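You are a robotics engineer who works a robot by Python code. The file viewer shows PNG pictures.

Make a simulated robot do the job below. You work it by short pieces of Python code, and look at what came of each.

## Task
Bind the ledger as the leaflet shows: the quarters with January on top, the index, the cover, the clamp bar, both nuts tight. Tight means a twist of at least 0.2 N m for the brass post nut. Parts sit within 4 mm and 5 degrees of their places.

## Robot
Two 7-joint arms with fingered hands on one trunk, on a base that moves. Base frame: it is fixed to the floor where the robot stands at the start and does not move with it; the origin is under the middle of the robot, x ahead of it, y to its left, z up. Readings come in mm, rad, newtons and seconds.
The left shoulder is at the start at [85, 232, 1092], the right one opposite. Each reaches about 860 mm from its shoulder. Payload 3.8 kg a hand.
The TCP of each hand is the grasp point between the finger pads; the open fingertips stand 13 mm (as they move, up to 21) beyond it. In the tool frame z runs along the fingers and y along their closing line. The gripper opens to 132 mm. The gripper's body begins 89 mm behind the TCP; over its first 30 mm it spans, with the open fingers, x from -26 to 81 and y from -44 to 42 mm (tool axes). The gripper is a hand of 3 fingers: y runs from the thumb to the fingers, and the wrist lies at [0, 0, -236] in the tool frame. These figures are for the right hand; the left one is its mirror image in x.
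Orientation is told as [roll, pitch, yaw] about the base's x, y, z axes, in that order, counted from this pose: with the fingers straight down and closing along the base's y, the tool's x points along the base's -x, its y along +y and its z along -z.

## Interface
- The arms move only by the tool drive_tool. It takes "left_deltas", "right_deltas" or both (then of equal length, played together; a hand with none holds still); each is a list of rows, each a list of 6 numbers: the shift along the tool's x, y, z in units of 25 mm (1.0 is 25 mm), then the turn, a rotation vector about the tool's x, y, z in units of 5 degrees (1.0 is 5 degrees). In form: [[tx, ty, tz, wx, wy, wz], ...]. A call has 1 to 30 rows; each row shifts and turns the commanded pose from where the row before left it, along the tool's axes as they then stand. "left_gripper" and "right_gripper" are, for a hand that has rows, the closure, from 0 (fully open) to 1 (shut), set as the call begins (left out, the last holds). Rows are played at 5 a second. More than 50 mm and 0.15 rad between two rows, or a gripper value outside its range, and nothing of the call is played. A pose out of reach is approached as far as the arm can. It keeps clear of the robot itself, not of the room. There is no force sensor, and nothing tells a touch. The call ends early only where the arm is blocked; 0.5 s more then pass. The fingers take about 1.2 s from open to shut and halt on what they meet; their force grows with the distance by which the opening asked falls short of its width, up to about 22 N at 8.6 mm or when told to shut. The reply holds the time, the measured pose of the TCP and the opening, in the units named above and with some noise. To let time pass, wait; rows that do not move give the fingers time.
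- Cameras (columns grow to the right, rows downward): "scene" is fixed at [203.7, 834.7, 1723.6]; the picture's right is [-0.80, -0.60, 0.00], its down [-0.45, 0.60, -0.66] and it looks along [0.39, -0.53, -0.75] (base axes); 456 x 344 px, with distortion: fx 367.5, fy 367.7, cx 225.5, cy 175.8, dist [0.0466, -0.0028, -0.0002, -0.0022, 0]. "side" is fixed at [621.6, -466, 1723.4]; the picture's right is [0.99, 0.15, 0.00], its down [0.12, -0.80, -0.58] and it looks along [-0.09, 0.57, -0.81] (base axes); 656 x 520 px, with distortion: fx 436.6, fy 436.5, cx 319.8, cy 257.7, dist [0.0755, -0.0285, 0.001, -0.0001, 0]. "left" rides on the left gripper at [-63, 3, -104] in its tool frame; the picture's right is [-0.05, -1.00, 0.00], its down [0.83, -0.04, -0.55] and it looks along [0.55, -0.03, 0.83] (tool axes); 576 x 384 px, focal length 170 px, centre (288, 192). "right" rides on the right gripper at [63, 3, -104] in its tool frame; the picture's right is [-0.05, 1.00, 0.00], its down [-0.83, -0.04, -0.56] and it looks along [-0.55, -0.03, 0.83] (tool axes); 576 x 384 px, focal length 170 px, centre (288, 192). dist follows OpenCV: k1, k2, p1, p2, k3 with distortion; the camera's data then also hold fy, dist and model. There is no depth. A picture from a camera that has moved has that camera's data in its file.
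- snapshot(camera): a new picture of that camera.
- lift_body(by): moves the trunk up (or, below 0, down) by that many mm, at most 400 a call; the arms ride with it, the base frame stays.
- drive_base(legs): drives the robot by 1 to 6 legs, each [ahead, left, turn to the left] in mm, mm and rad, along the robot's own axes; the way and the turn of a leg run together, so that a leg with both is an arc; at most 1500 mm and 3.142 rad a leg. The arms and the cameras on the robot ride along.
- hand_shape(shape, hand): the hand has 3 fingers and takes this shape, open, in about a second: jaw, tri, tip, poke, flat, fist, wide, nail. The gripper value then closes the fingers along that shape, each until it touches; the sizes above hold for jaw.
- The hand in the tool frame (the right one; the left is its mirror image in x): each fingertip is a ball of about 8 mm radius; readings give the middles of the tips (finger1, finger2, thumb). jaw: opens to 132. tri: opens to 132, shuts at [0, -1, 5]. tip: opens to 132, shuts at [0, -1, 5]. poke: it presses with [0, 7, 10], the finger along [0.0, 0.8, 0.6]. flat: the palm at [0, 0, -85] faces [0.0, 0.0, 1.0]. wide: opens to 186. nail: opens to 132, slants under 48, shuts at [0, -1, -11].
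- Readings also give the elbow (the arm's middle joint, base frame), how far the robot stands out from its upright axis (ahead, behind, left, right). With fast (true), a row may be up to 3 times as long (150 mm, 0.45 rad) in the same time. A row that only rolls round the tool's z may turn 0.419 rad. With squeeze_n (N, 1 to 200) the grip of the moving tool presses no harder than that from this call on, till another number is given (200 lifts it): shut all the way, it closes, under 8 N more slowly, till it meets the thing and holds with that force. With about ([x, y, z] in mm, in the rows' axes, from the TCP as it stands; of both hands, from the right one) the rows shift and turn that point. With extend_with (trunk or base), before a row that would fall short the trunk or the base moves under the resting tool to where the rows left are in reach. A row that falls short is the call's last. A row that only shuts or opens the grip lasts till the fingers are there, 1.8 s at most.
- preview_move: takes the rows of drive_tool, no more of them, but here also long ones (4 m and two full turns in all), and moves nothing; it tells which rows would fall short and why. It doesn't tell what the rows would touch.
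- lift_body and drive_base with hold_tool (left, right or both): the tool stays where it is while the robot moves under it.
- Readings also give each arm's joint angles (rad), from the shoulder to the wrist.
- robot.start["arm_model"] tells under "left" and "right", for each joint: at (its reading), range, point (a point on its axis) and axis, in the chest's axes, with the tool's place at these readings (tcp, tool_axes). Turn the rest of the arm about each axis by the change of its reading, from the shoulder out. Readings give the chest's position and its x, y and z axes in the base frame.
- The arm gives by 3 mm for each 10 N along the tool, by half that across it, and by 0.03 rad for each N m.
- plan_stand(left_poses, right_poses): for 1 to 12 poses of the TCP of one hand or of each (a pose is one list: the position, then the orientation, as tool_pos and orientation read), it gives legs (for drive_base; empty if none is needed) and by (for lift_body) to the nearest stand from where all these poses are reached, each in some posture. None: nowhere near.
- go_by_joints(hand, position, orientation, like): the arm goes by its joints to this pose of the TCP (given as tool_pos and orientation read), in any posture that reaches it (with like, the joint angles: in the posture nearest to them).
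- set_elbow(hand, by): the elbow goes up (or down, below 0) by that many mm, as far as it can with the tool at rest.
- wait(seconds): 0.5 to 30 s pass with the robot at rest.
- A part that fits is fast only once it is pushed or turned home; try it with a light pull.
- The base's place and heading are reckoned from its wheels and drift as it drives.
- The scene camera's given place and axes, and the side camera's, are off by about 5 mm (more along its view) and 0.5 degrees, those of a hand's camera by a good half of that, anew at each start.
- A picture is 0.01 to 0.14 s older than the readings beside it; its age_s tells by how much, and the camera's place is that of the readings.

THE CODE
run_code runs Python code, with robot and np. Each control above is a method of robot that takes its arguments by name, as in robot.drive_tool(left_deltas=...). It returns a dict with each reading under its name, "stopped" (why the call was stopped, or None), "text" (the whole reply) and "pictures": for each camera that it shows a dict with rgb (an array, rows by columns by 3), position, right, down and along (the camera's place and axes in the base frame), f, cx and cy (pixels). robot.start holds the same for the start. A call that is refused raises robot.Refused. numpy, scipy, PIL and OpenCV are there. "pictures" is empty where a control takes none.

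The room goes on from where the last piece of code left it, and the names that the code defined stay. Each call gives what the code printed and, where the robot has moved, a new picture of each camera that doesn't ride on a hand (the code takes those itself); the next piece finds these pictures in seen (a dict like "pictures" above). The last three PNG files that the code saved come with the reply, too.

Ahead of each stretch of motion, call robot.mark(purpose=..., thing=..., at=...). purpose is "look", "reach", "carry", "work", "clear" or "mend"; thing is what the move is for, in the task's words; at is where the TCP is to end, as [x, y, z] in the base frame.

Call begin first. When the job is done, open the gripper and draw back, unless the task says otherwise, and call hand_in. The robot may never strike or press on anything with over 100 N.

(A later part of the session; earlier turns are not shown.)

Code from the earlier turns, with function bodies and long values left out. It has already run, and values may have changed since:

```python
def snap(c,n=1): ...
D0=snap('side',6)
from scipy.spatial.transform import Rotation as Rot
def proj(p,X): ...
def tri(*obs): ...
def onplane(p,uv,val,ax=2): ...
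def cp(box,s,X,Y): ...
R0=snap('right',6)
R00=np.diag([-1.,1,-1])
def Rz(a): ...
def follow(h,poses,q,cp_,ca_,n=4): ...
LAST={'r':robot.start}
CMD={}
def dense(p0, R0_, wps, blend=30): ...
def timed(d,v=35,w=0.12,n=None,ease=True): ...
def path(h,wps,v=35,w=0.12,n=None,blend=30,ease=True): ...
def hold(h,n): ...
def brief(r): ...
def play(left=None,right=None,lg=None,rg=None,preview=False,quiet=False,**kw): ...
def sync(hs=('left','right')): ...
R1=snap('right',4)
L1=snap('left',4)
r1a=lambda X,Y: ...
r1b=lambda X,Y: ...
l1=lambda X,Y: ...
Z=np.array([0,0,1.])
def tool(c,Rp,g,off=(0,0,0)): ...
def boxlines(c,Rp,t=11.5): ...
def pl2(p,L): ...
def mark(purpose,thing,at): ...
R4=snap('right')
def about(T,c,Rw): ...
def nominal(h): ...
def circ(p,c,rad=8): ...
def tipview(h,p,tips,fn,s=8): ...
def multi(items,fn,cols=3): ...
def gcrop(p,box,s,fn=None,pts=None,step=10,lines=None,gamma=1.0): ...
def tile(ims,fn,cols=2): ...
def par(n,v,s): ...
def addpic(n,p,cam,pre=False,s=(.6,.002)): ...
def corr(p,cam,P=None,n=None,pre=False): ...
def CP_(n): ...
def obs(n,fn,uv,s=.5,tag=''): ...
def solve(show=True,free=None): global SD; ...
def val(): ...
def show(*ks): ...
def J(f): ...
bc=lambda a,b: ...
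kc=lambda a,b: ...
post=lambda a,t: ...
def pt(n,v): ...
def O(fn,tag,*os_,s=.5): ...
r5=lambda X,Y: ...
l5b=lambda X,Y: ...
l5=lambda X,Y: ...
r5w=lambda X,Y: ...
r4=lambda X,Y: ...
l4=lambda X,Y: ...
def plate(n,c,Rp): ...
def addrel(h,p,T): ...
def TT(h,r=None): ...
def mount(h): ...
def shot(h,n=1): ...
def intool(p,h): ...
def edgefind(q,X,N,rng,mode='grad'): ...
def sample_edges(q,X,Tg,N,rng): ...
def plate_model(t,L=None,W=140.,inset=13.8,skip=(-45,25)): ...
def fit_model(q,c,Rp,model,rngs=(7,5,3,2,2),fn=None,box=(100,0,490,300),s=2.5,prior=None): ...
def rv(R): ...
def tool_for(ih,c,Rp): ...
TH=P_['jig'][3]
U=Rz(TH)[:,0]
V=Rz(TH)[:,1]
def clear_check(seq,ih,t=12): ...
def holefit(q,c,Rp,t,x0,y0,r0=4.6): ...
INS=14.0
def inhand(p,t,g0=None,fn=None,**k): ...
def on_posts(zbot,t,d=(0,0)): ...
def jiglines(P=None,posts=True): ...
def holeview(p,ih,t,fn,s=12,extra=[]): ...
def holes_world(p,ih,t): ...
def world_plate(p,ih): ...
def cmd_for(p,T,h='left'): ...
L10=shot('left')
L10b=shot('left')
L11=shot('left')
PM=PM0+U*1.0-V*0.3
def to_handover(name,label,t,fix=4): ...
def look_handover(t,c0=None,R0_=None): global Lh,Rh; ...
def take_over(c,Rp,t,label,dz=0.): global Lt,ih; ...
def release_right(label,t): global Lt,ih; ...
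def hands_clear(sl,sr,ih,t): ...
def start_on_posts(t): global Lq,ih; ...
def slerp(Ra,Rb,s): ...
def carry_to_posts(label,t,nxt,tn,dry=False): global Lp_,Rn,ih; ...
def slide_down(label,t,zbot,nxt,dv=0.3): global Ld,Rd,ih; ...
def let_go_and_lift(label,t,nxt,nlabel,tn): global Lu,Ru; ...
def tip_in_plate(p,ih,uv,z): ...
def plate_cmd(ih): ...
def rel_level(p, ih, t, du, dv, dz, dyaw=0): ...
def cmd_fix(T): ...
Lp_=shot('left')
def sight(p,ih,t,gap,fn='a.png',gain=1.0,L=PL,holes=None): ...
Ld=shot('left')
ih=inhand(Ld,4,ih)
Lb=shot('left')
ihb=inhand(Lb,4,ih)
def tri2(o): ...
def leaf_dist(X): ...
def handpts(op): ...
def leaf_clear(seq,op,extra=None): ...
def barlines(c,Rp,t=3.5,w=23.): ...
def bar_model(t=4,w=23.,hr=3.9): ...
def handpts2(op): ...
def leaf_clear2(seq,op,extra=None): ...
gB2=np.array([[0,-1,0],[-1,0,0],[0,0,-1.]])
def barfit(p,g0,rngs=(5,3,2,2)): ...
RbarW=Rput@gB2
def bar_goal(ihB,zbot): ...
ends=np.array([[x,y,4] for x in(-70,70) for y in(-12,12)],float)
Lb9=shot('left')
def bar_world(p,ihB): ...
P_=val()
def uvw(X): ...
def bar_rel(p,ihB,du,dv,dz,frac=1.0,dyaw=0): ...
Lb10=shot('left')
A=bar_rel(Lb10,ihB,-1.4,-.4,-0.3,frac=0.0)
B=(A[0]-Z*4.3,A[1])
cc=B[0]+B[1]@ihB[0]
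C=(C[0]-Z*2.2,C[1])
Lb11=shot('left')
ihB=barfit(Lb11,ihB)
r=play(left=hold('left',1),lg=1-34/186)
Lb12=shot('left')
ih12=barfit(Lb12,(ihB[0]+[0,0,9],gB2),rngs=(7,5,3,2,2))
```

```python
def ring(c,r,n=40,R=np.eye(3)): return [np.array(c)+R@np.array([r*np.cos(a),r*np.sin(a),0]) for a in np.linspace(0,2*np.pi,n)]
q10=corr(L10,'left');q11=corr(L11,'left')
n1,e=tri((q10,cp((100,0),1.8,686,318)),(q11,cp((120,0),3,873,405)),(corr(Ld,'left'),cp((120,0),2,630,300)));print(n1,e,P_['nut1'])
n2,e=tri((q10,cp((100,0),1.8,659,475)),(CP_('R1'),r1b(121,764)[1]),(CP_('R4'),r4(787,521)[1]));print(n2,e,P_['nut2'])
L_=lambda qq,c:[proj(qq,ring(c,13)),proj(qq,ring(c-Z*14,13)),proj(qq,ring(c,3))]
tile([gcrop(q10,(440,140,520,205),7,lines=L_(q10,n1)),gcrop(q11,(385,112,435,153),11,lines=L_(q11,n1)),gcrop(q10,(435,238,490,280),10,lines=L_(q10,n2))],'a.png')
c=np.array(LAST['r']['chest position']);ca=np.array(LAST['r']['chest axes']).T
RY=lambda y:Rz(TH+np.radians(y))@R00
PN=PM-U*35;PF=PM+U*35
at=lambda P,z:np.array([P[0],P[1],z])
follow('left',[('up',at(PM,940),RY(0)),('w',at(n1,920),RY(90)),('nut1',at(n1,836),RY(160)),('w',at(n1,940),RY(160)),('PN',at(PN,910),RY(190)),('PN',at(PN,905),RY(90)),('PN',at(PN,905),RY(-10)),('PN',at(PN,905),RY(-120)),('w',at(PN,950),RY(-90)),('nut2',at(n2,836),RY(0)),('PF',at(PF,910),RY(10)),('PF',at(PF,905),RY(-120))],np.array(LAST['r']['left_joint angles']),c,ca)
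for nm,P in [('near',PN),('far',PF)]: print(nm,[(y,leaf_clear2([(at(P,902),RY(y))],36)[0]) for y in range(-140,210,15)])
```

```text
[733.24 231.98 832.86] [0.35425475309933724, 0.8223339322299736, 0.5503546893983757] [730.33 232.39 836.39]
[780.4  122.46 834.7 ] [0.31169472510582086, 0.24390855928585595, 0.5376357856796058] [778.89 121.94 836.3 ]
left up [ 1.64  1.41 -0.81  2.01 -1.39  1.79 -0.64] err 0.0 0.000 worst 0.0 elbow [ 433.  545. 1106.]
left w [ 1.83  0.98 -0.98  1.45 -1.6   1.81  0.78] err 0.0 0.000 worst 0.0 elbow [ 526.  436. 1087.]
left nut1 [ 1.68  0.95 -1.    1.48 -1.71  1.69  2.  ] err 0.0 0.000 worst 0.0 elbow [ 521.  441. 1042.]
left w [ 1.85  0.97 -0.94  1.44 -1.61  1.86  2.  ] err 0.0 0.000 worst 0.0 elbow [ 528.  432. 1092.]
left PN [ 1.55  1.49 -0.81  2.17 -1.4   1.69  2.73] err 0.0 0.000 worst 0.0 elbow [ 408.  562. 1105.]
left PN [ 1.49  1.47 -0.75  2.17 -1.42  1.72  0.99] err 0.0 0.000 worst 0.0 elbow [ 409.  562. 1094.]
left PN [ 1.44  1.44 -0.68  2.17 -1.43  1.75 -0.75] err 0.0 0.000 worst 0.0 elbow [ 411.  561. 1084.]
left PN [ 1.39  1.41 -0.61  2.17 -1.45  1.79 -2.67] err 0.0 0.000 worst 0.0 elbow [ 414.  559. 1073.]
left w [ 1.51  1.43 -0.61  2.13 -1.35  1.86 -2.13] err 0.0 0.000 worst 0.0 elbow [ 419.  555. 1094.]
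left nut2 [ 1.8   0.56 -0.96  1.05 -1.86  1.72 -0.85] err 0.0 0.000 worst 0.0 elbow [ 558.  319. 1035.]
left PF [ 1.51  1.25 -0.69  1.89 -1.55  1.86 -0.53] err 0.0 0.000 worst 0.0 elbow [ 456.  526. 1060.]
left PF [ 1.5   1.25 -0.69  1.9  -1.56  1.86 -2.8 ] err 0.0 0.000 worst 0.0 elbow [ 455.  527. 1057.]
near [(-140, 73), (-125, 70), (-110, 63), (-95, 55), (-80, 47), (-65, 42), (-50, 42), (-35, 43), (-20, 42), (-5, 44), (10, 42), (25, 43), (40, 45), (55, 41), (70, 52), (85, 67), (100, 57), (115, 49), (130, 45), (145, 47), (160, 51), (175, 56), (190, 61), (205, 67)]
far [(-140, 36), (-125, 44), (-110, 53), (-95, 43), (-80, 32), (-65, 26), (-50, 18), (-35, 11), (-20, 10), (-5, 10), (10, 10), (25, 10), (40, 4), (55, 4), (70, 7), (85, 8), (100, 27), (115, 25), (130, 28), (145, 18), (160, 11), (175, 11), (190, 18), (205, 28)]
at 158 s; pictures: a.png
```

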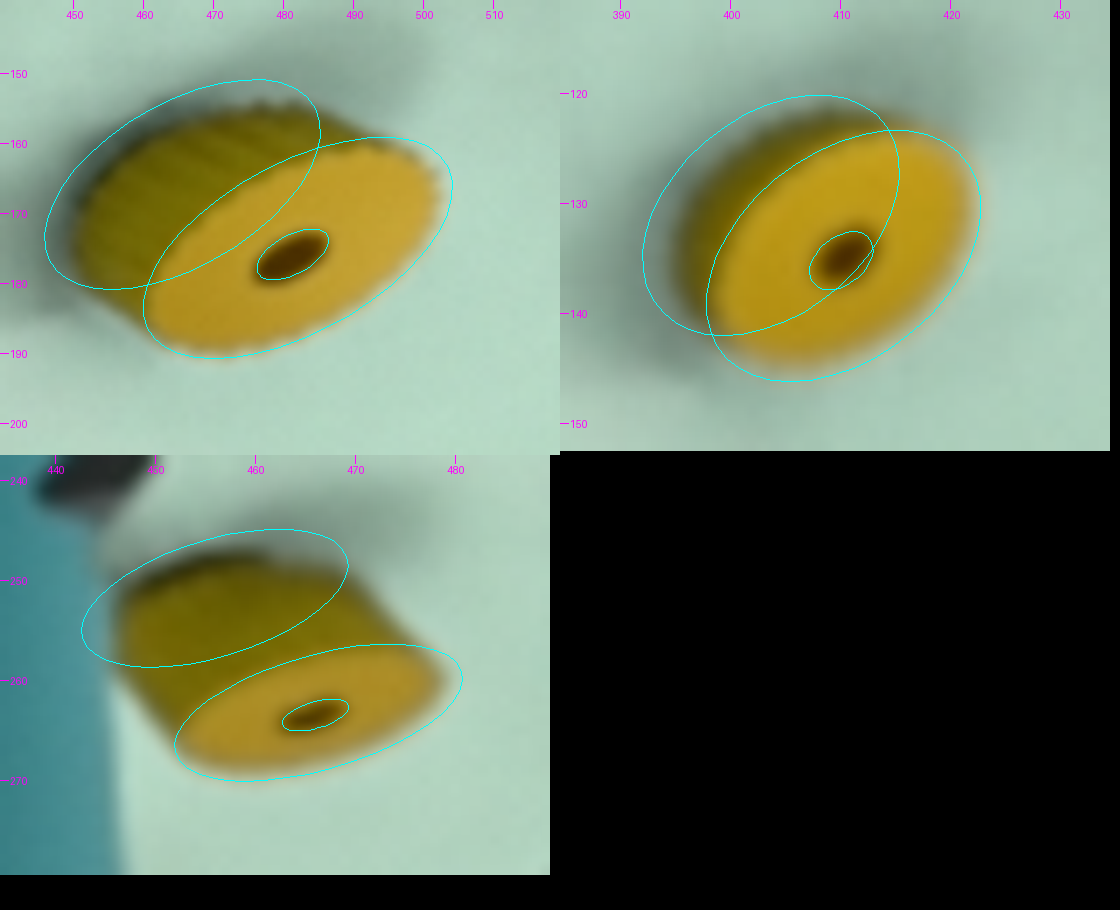

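```python
N1=np.array([732,232.2,835.]);N2=np.array([780,122.3,835.])
p,R=CMD['left']
def nut_tool(N,R,z): return (np.array([N[0],N[1],z])-R@[0,2,0],R)
Hn=nut_tool(N1,RY(160),864)
seq=path('left',[(p+Z*32,R,14),(at(PM,932)+U*30-V*75,RY(35),30),(at(N1,925),RY(110),25),Hn],v=26,w=.145)
lc=leaf_clear2(seq,36);print(len(seq),lc)
def stack_clear(seq,op,top=897):
    H,rr=handpts2(op);out=[]
    for p,R in seq:
        X=p+H@R.T;Y=np.c_[(X-PM)@U,(X-PM)@V,X[:,2]]
        d=lambda lo,hi:(np.linalg.norm(np.maximum(0,np.maximum(np.array(lo)-Y,Y-np.array(hi))),axis=1)-rr).min()
        out.append(round(min(d([-71,-217,0],[71,15,884]),d([-47,-12,0],[47,12,top]))))
    return out
sc=stack_clear(seq+[nut_tool(N1,RY(160),835)],34);print(sc)
assert min(lc)>15 and min(sc[3:])>8
mark('reach','brass post nut',at(N1,835))
r=play(left=seq,lg=1-33/186);print(r['left_elbow'],r['left_fingertips'])
Ln=shot('left');q=corr(Ln,'left')
def nut_model(rad=12.,hr=2.8,arc=None):
    X=[];Tg=[];N=[];w=[]
    for an in np.linspace(0,2*np.pi,48,endpoint=False):
        c,s=np.cos(an),np.sin(an);X.append([rad*c,rad*s,0]);Tg.append([-s,c,0]);N.append([c,s,0]);w.append(1)
    for an in np.linspace(0,2*np.pi,16,endpoint=False):
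        c,s=np.cos(an),np.sin(an);X.append([hr*c,hr*s,0]);Tg.append([-s,c,0]);N.append([-c,-s,0]);w.append(1)
    return [np.array(z,float) for z in(X,Tg,N,w)]
c_=proj(q,N1)[0]
gcrop(q,(int(c_[0]-45),int(c_[1]-35),int(c_[0]+45),int(c_[1]+35)),10,'a.png',lines=[proj(q,ring(N1,12)),proj(q,ring(N1,3))])
```

```text
22 [26, 35, 46, 55, 63, 65, 64, 61, 57, 54, 53, 54, 53, 49, 48, 49, 51, 56, 62, 70, 77, 80]
[5, 16, 18, 19, 25, 31, 34, 33, 33, 32, 31, 30, 31, 33, 33, 32, 30, 26, 23, 24, 27, 29, 23]
t 162.7 stopped None
left [733.8 233.7 863.1] dev [ 0.93 -0.3  -0.9 ] [ 0.56 -0.02 -0.21] open 32.1 q [ 1.79  0.99 -1.11  1.48 -1.61  1.67  2.  ]
right [ 498.6 -230.2 1093.1] dev [-1.4 -0.2  3.1] [ 0.07  0.17 -0.04] open 15.6 q [ 2.4   1.83 -1.06  2.37  2.07 -1.78 -0.33]
[522.6, 442.8, 1073.9] [[-12.5, 24.2, 4.8], [12.4, 24.0, 4.9], [0.8, -26.4, 4.0]]
at 163 s; pictures: scene, side, a.png
```

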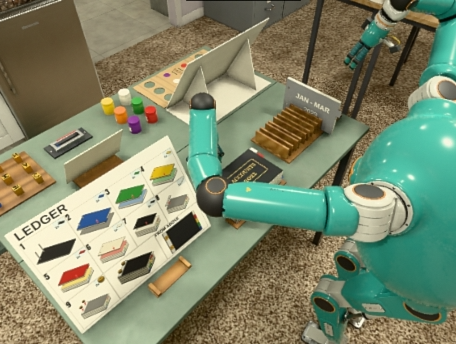

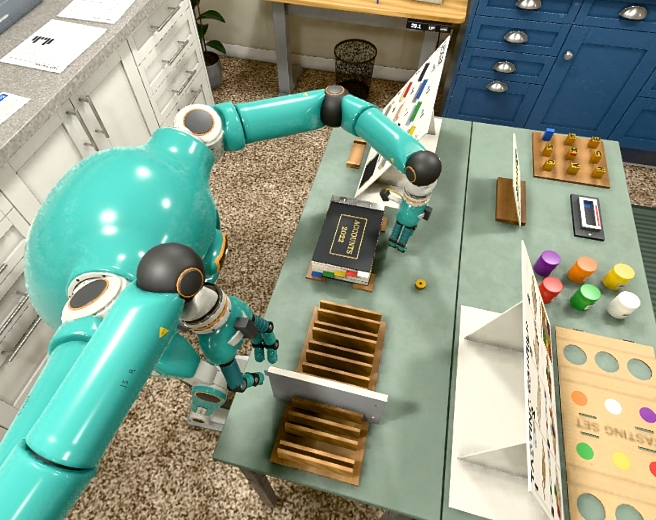

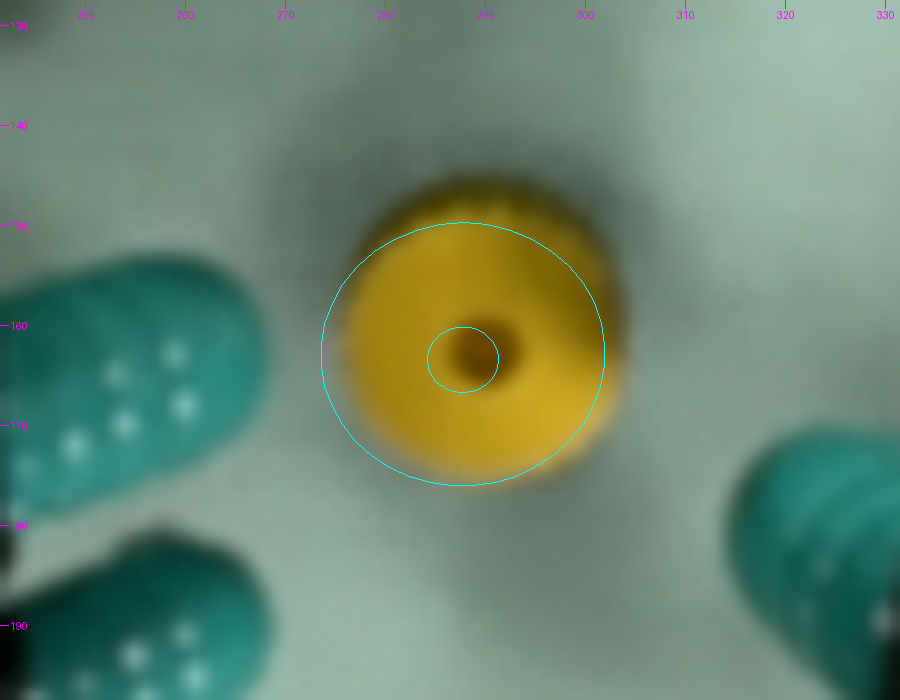

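```python
N1m=onplane(q,(290,162.8),835);print(N1m)
T=cmd_for(Ln,nut_tool(N1m,RY(160),835.2))
r=play(left=path('left',[T],v=9),quiet=True)
La=shot('left')
r=play(left=hold('left',1),lg=1.0,squeeze_n=14);print(r['left_fingertips'])
Lg=shot('left')
def nutview(p,c,fn=None,s=7):
    qt=intool(p,'left');return gcrop(qt,(245,145,335,215),s,fn,lines=[proj(qt,ring(c,12)),proj(qt,ring(c,3))])
tile([nutview(La,[0,2,0.2]),nutview(Lg,[0,2,0.2])],'a.png')
```

```text
[732.11 234.16 835.  ]
t 165.4 stopped None
left [734.2 236.7 835.6] dev [ 2.5   0.36 -0.28] [ 0.39 -0.05 -0.63] open 15.9 q [ 1.74  0.99 -1.12  1.49 -1.63  1.61  1.99]
right [ 498.6 -230.3 1093.1] dev [-1.4 -0.3  3.1] [ 0.07  0.17 -0.04] open 15.6 q [ 2.4   1.83 -1.06  2.37  2.07 -1.78 -0.33]
[[-11.9, 17.9, 4.9], [11.9, 16.7, 5.6], [-0.3, -14.3, 3.8]]
at 165 s; pictures: scene, side, a.png
```

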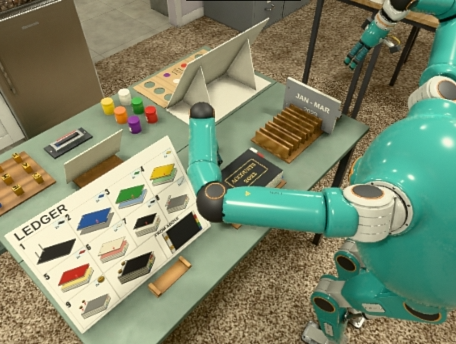

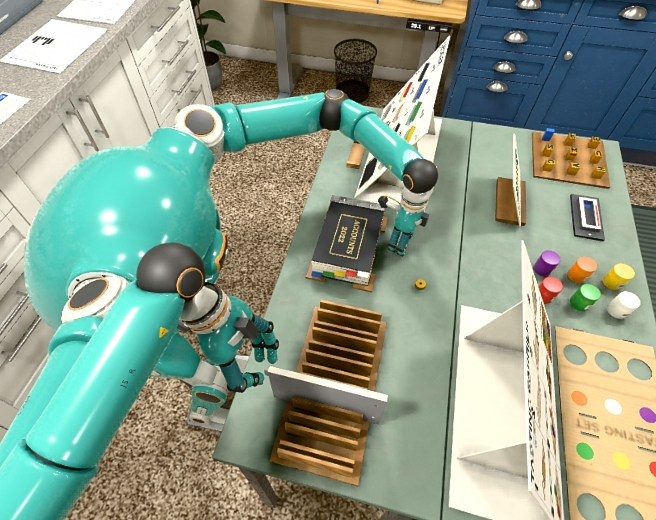

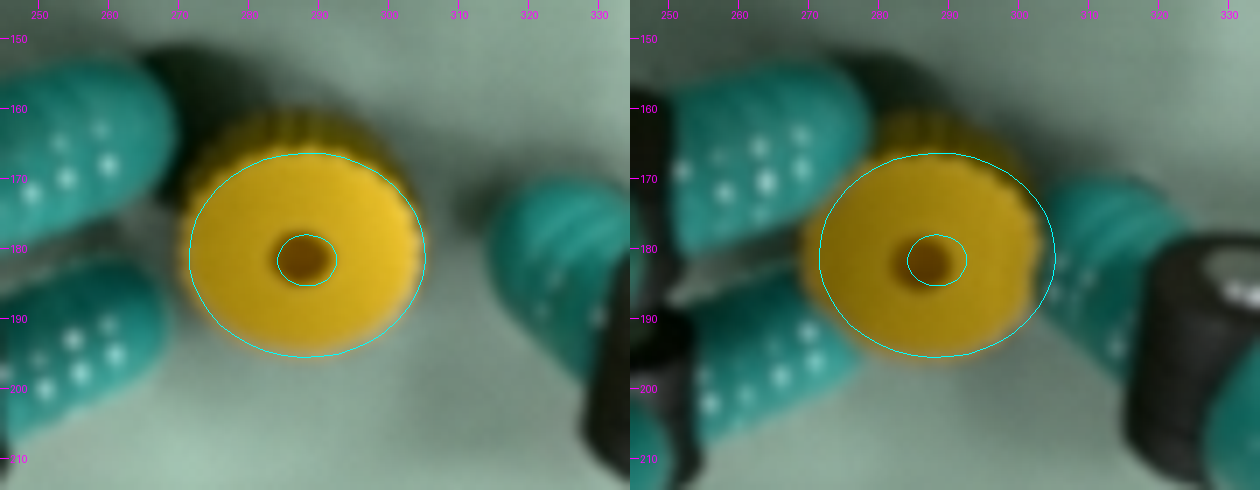

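```python
def nut_in_tool(p,uv,z=0.2):
    return onplane(intool(p,'left'),uv,z)
nc=nut_in_tool(Lg,(286,182.2));print(nc)
p,R=CMD['left']
def over(P,yaw,ztop,nc): R=RY(yaw);return (at(P,ztop)-R@nc,R)
Hn=cmd_fix(over(PN,190,950,nc))
seq=path('left',[(p+Z*85,R,40),(Hn[0]+Z*2,Hn[1])],v=26,w=.12)
print(leaf_clear2(seq,20),stack_clear(seq,20))
mark('carry','brass post nut',at(PN,908))
r=play(left=seq);print(r['left_fingertips'])
Lh1=shot('left');q=corr(Lh1,'left')
cbar,Rbr=fit_model(q,at(PM,886),RbarW,bar_model(hr=3.7),rngs=(4,3,2,2),prior=np.array([.02,.02,.02,3,3,.02]));print(cbar-at(PM,0),rv(Rbr@RbarW.T))
qt=intool(Lh1,'left')
tile([gcrop(q,(245,90,345,230),6,lines=pl2(q,barlines(cbar,Rbr,4)[:1]+[ring(at(PN,896),2),ring(at(PF,896),2)])+[proj(qt,ring(nc,12)),proj(qt,ring(nc,3))]),gcrop(q,(272,135,306,175),18,step=5,lines=pl2(q,[ring(at(PN,896),2)]))],'a.png')
```

```text
[0.45 3.68 0.2 ]
[75, 77, 77, 72, 67, 57, 46, 45, 55, 68, 78, 84] [24, 30, 33, 34, 32, 33, 28, 29, 34, 38, 40, 42]
t 168.3 stopped None
left [570.9 319.1 953.9] dev [1.24 0.04 2.  ] [ 0.58 -0.07 -0.44] open 16.3 q [ 1.75  1.54 -0.93  2.13 -1.29  1.72  2.71]
right [ 498.7 -230.4 1092.9] dev [-1.3 -0.4  2.9] [-0.02  0.35  0.03] open 15.6 q [ 2.4   1.84 -1.07  2.37  2.06 -1.78 -0.33]
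[[-11.9, 17.9, 4.9], [11.9, 16.7, 5.6], [-0.3, -14.3, 3.8]]
fit: n 118 inliers 92 median 0.15
[  1.1    2.08 886.33] [-0.01 -0.08 -0.07]
at 168 s; pictures: scene, side, a.png
```

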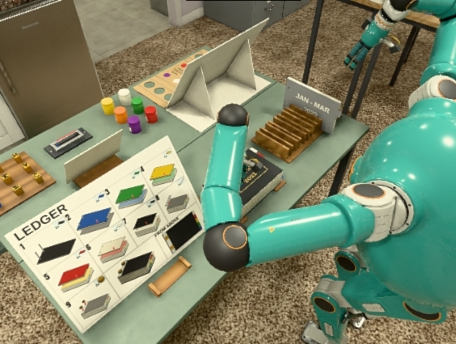

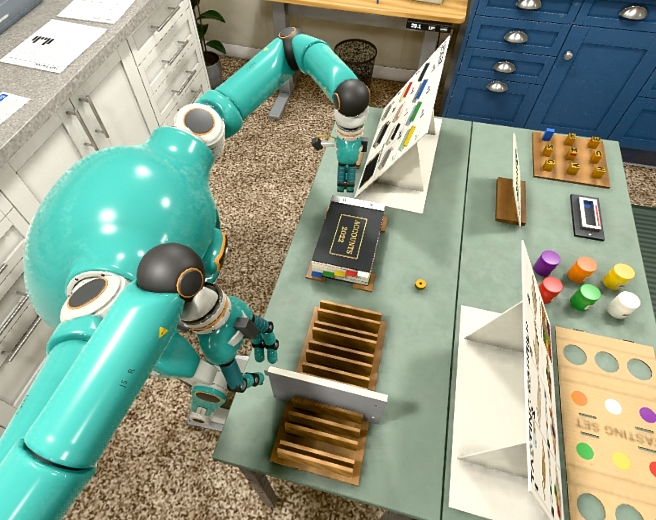

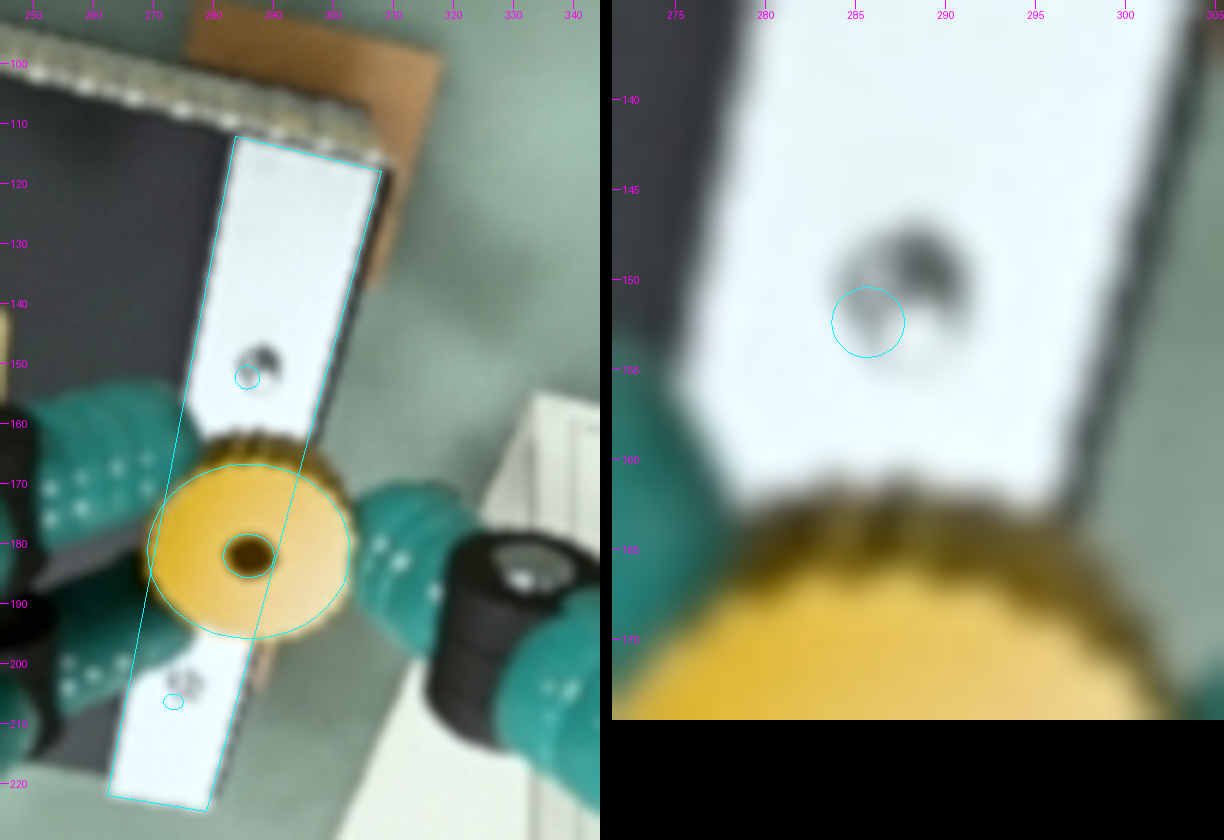

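```python
PMt=PM-U*.55+V*1.6;PNt=PMt-U*35;PFt=PMt+U*35
nct=np.array([-.5,3.8,.2])
Tv=over(PN+U*.9+V*2.2,190,908,nc);Tt=over(PNt,190,908,nct)
T=cmd_for(Lh1,((Tv[0]+Tt[0])/2,Tv[1]));print(T[0]-CMD['left'][0],Lh1['T'][0]-CMD['left'][0])
sq=path('left',[(T[0]+Z*8,T[1])],v=14)
r=play(left=sq+timed(dense(*sq[-1],[T]),n=4,ease=False));print(r['left_fingertips'])
Ls=shot('left')
def nutstate(p,nc,fn='a.png',P=None):
    q=corr(p,'left');qt=intool(p,'left');pm,Rm=p['T']
    print('dev',pm-CMD['left'][0],'nut top (if fixed in hand)',(pm+Rm@nc)[2].round(1))
    return tile([gcrop(q,(200,70,380,260),3.4,step=50,lines=pl2(q,barlines(at(PMt,886),RbarW,4)[:1])),gcrop(qt,(258,152,318,208),11,lines=[proj(qt,ring(nc,12)),proj(qt,ring(nc,3))])],fn)
nutstate(Ls,nc)
```

```text
[  0.49   1.58 -45.25] [ 1.59 -0.01  1.55]
t 170.6 stopped None
left [571.8 320.1 908.8] dev [ 1.65 -0.55  2.15] [ 0.58 -0.18 -0.23] open 16.3 q [ 1.64  1.55 -0.96  2.18 -1.38  1.61  2.7 ]
right [ 498.4 -230.5 1093. ] dev [-1.6 -0.5  3. ] [0.07 0.17 0.13] open 15.6 q [ 2.4   1.84 -1.07  2.37  2.06 -1.78 -0.33]
[[-11.8, 16.9, 5.1], [12.4, 15.3, 5.2], [-0.3, -14.3, 3.8]]
dev [ 1.75 -0.29  1.81] nut top (if fixed in hand) 908.3
at 171 s; pictures: scene, side, a.png
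```

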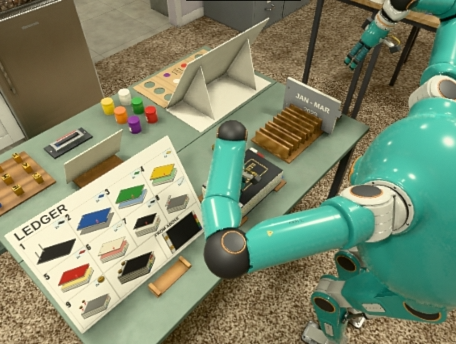

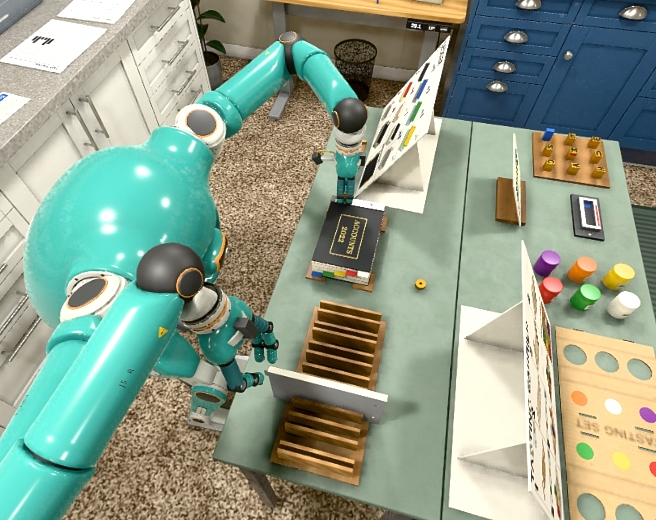

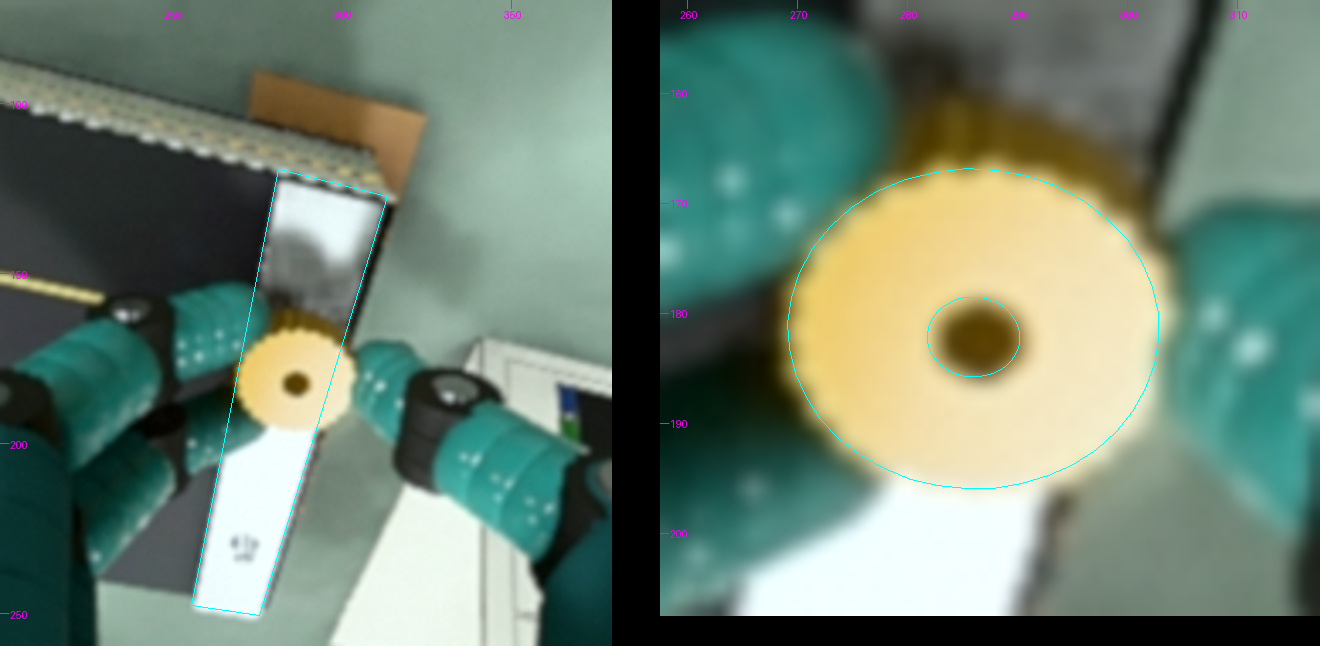

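```python
def cover_model():
    X=[];Tg=[];N=[];w=[]
    return X
def height(p,verbose=True):
    q=corr(p,'left');m=bar_model(hr=3.7);keep=m[3]<2;m=[a[keep] for a in m]
    cb_,Rb_=fit_model(q,at(PMt,886.3),RbarW,m,rngs=(4,3,2,2),prior=np.array([.02,.02,.02,3,3,.02]))
    pm,Rm=p['T'];d=pm+Rm@nc-cb_
    print('nut point rel. bar top: u %.1f v %.1f z %.1f'%(d@U,d@V,d[2]-2));return d
def nutfit(p,nc):
    qt=intool(p,'left');h=holefit(qt,nc,np.eye(3),0,0,0,2.8);print('hole centre off',h);return h
height(Ls);nutfit(Lh1,nc);nutfit(Ls,nc)
p,R=CMD['left']
r=play(left=path('left',[(p-Z*3,R)],n=2,ease=False));print(r['left_fingertips'])
Ls2=shot('left');height(Ls2);nutfit(Ls2,nc);nutstate(Ls2,nc)
```

```text
fit: n 82 inliers 74 median 0.11
nut point rel. bar top: u -35.7 v -0.2 z 20.3
hole centre off [ 0.1  -0.25  2.74]
hole centre off [ 0.29 -0.5   2.71]
t 171.3 stopped None
left [571.5 319.8 907.7] dev [ 1.35 -0.85  4.05] [ 0.54 -0.3  -0.23] open 16.9 q [ 1.64  1.55 -0.96  2.18 -1.39  1.61  2.7 ]
right [ 498.1 -230.7 1093. ] dev [-1.9 -0.7  3. ] [0.07 0.17 0.13] open 15.6 q [ 2.4   1.84 -1.07  2.37  2.06 -1.78 -0.33]
[[-11.8, 16.9, 5.1], [12.4, 15.3, 5.2], [-0.3, -14.3, 3.8]]
fit: n 82 inliers 73 median 0.1
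nut point rel. bar top: u -35.7 v -0.2 z 19.4
hole centre off [ 0.92 -0.49  2.74]
dev [ 0.68 -0.66  3.53] nut top (if fixed in hand) 907.0
at 171 s; pictures: scene, side, a.png
```

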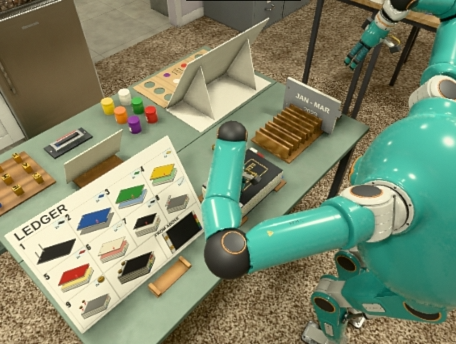

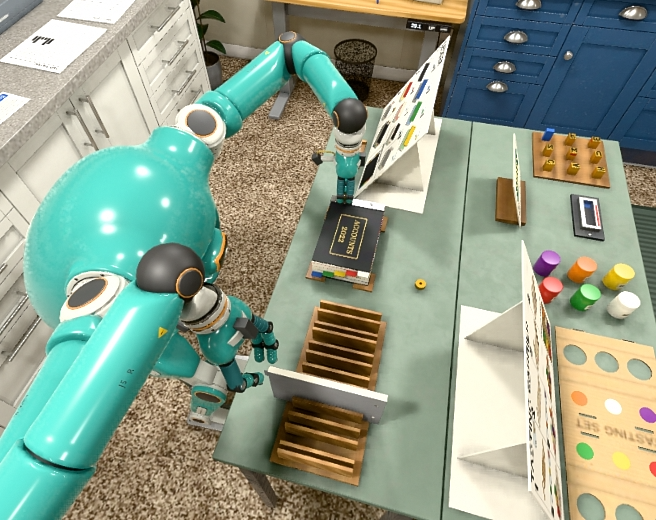

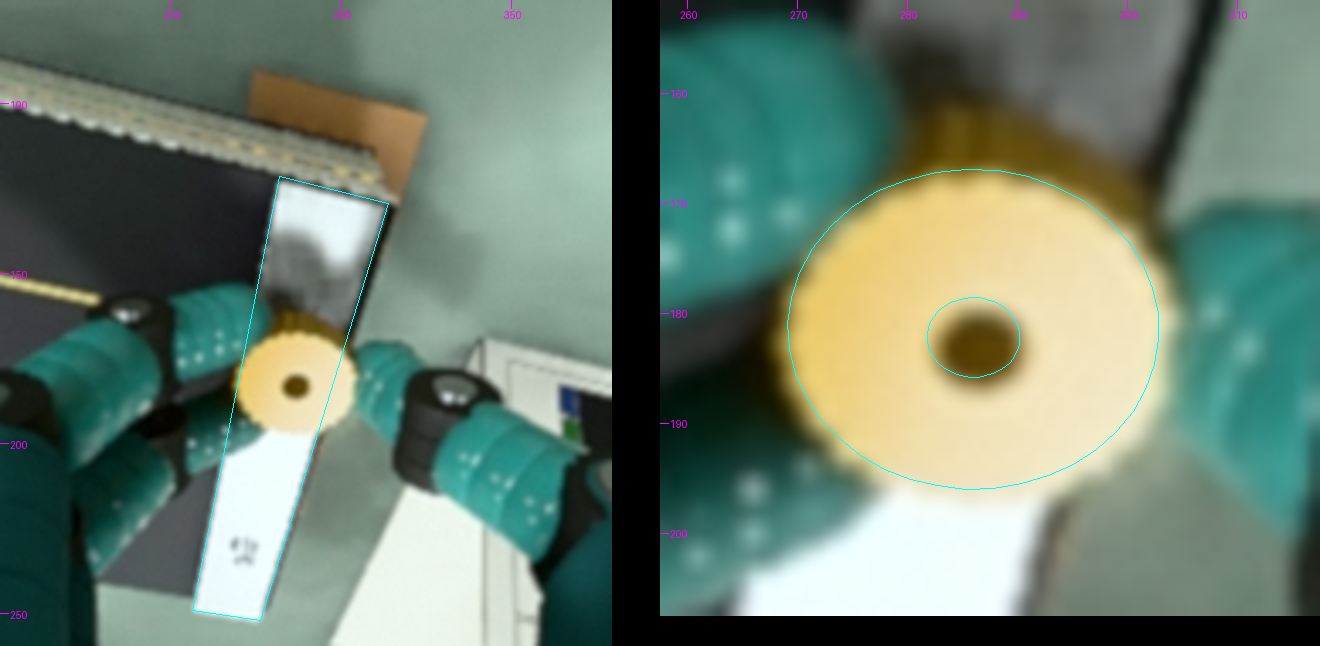

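```python
nct=np.array([-.3,3.5,.2])
def twist_seq(deg,dz,step=0.145,c=None):
    p,R=CMD['left'];c=p+R@(nct if c is None else c);n=max(1,int(np.ceil(abs(np.radians(deg))/step)))
    out=[]
    for s in np.arange(1,n+1)/n:
        T=about((p,R),c,Rz(-np.radians(deg)*s));out.append((T[0]+Z*dz*s,T[1]))
    return out
mark('work','brass post nut',CMD['left'][0])
r=play(left=twist_seq(120,0.3),lg=1.0,squeeze_n=200);print(r['left_fingertips'])
Ls3=shot('left');height(Ls3);nutfit(Ls3,nc);nutstate(Ls3,nc)
```

```text
t 174.7 stopped None
left [572.8 314.1 905.5] dev [-0.38 -1.27  1.55] [ 0.04 -0.2  -0.39] open 16.3 q [ 1.62  1.5  -0.9   2.16 -1.39  1.67  0.63]
right [ 498.3 -230.8 1093.2] dev [-1.7 -0.8  3.2] [ 0.03  0.29 -0.06] open 15.6 q [ 2.41  1.83 -1.06  2.36  2.07 -1.79 -0.33]
[[-11.9, 16.8, 3.2], [12.0, 15.0, 4.2], [-0.3, -14.3, 3.8]]
fit: n 81 inliers 64 median 0.1
nut point rel. bar top: u -36.7 v 1.0 z 18.4
hole centre off [ 0.56 -0.76  2.77]
dev [-0.22 -1.41  1.98] nut top (if fixed in hand) 905.8
at 175 s; pictures: scene, side, a.png
```

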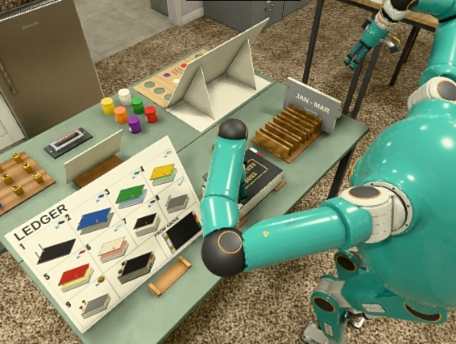

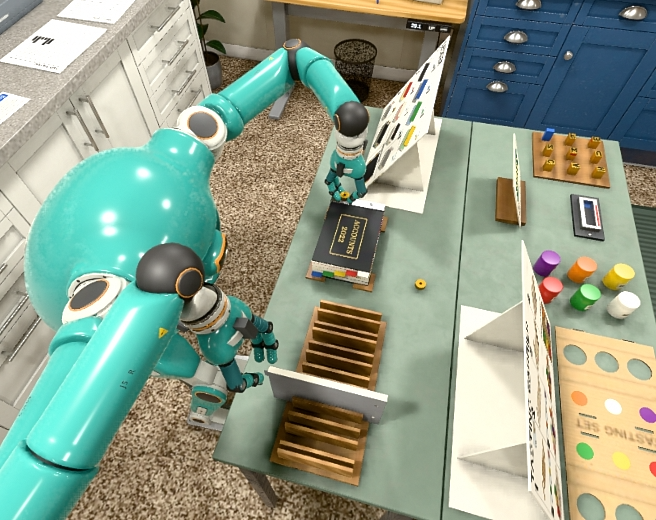

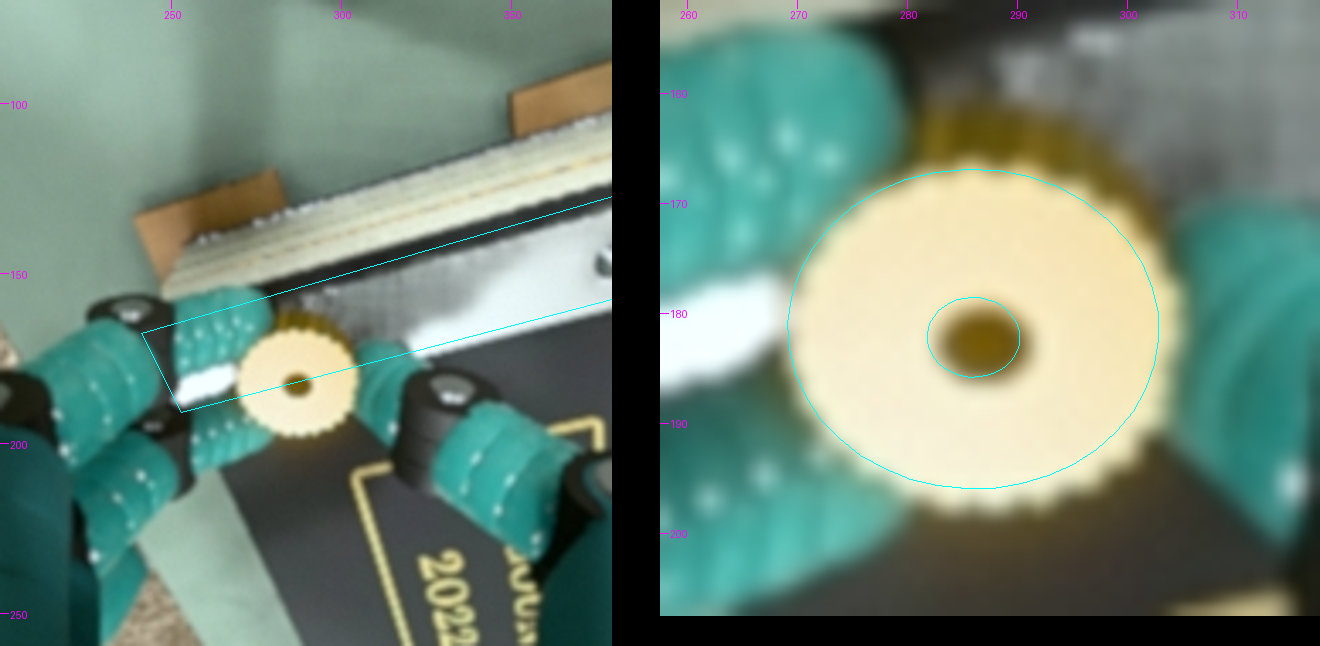

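```python
r=play(left=twist_seq(195,-2.4));print(r['left_fingertips'])
Ls4=shot('left');height(Ls4);nutfit(Ls4,nc);nutstate(Ls4,nc)
```

```text
t 179.8 stopped None
left [570.  319.5 905.5] dev [ 2.33 -0.12  3.95] [ 0.25 -0.67 -0.14] open 17.1 q [ 1.48  1.5  -0.76  2.19 -1.43  1.67 -2.77]
right [ 498.6 -230.2 1093.1] dev [-1.4 -0.2  3.1] [-0.02  0.35 -0.03] open 15.6 q [ 2.4   1.84 -1.08  2.37  2.06 -1.77 -0.33]
[[-11.9, 16.8, 3.2], [12.0, 15.0, 4.2], [0.2, -13.8, 2.8]]
fit: n 74 inliers 39 median 0.75
nut point rel. bar top: u -36.0 v -4.3 z 31.5
hole centre off [ 1.14 -0.59  2.91]
dev [2.62 0.53 3.63] nut top (if fixed in hand) 905.0
at 180 s; pictures: scene, side, a.png
```

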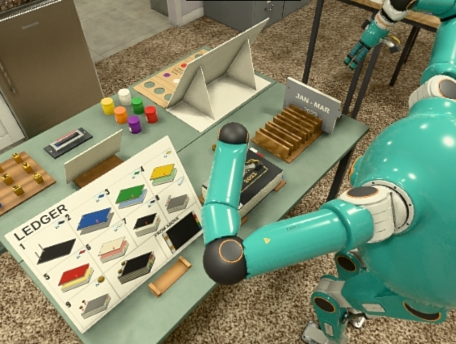

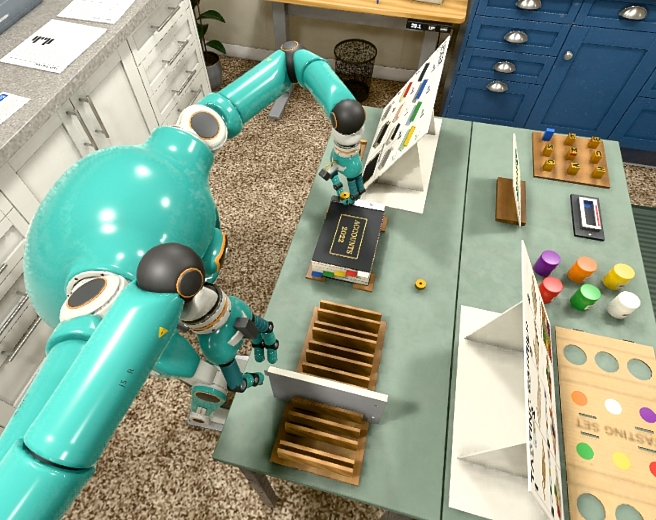

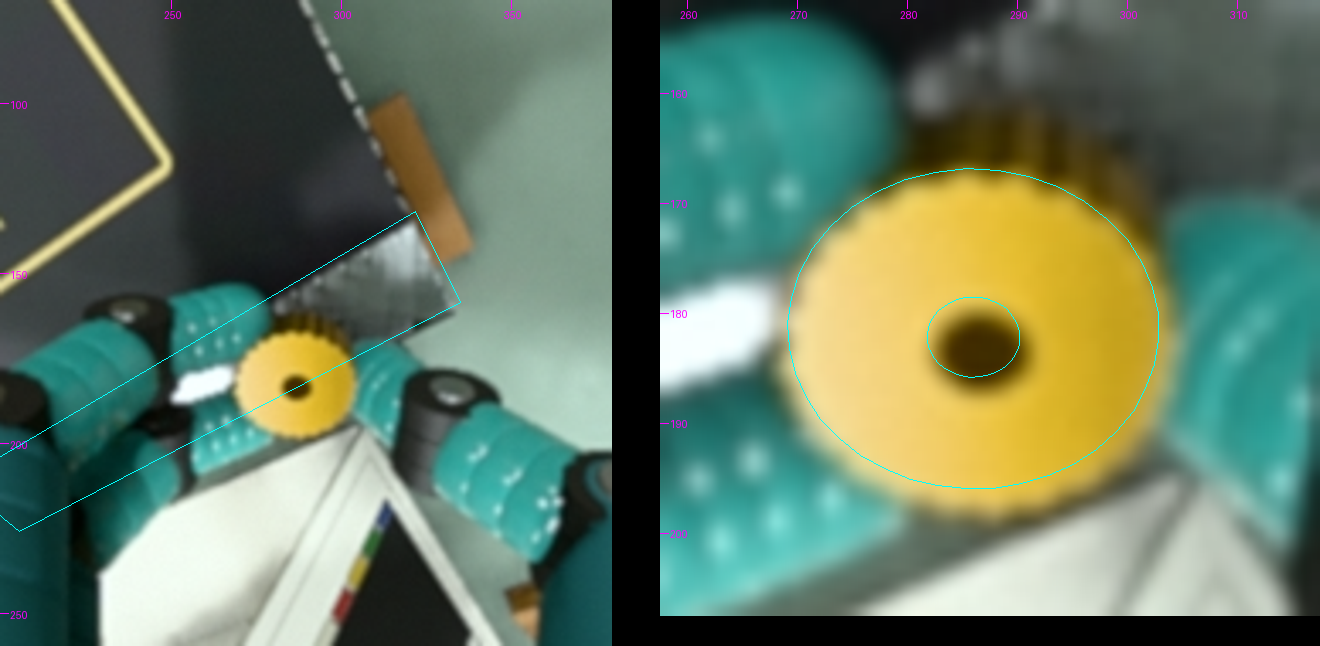

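```python
# gold frame corners in the cover's frame, from the picture taken at the hand-over
qh=intool(Lt,'left')
ihc=fit_model(intool(Lb,'left'),*ihb,list(plate_model(4,inset=INS)),rngs=(2,2))
gc=[tip_in_plate(Lp_,inh,uv,2) for inh,uv in []]
ihd=fit_model(intool(Ld,'left'),*ih,list(plate_model(4,inset=INS)),rngs=(2,2))
for XY in [(243,272),(461,286),(396,523),(267,518)]: print(tip_in_plate(Ld,ihd,cp((120,0),2,*XY),2))
tile([gcrop(Ls4,(100,0,480,300),1.7,step=50,gamma=.8),gcrop(Ls3,(100,0,480,300),1.7,step=50,gamma=.8)],'a.png')
qS=corr(snap('scene',3),'scene',pre=True);qD=corr(snap('side',3),'side',pre=True)
gcrop(qD,(325,180,365,215),20,'b.png',step=5,lines=pl2(qD,[ring(at(PNt,906.7),12),ring(at(PNt,896.7),12)]))
```

```text
fit: n 142 inliers 112 median 0.3
fit: n 137 inliers 109 median 0.29
[-46.76 -33.42   2.  ]
[-46.48  32.82   2.  ]
[79.2  32.96  2.  ]
[ 79.54 -33.84   2.  ]
at 180 s; pictures: a.png, b.png
```

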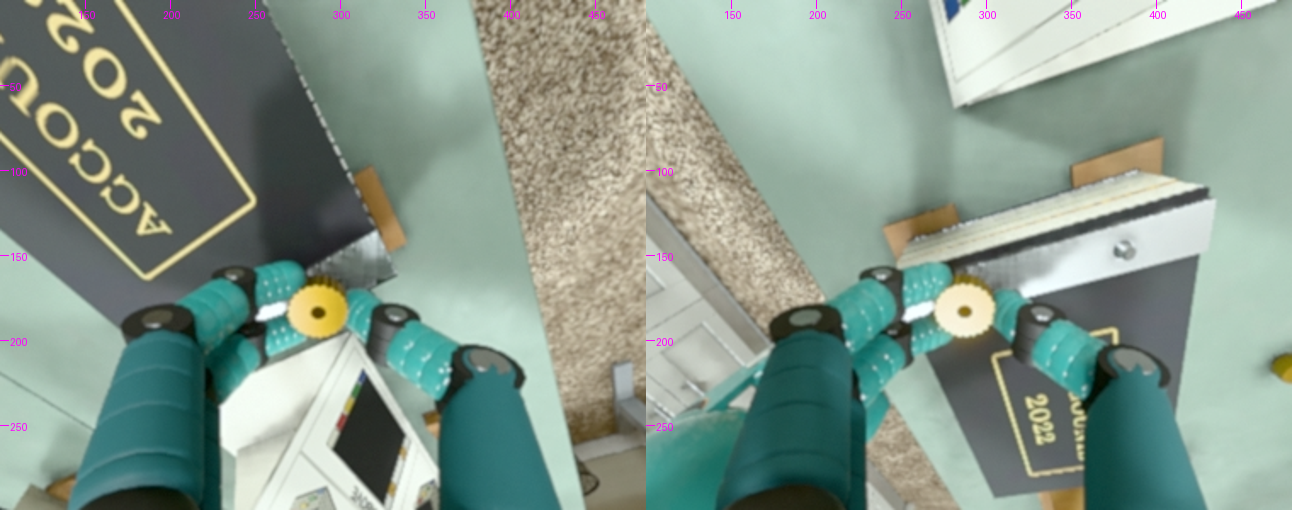

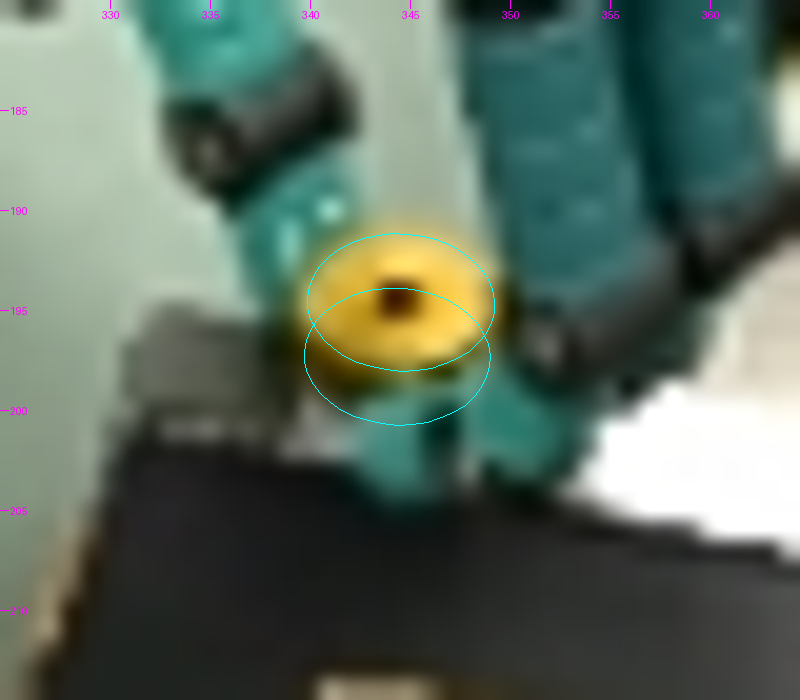

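```python
for nm,p,uv in [('R0',CP_('R0'),(150,138)),('R1',CP_('R1'),(66.5,41)),('L1',CP_('L1'),(532.5,140))]: pass
ims=[gcrop(p,(int(u-12),int(v-12),int(u+12),int(v+12)),14,step=5) for p,(u,v) in [(R0,(150,138)),(R1,(67,41)),(L1,(532,140)),(D0,(215,459))]]
tile(ims,'a.png',cols=4)
q10b=corr(L10b,'left')
tile([gcrop(q10,(440,240,485,275),14,step=5,gamma=.6),gcrop(q10b,(440,240,485,275),14,step=5,gamma=.6),gcrop(Rn,(0,0,576,384),1.1,step=100),gcrop(R4,(380,162,405,185),20,step=5,gamma=.6)],'b.png')
```

```text
at 180 s; pictures: a.png, b.png
```

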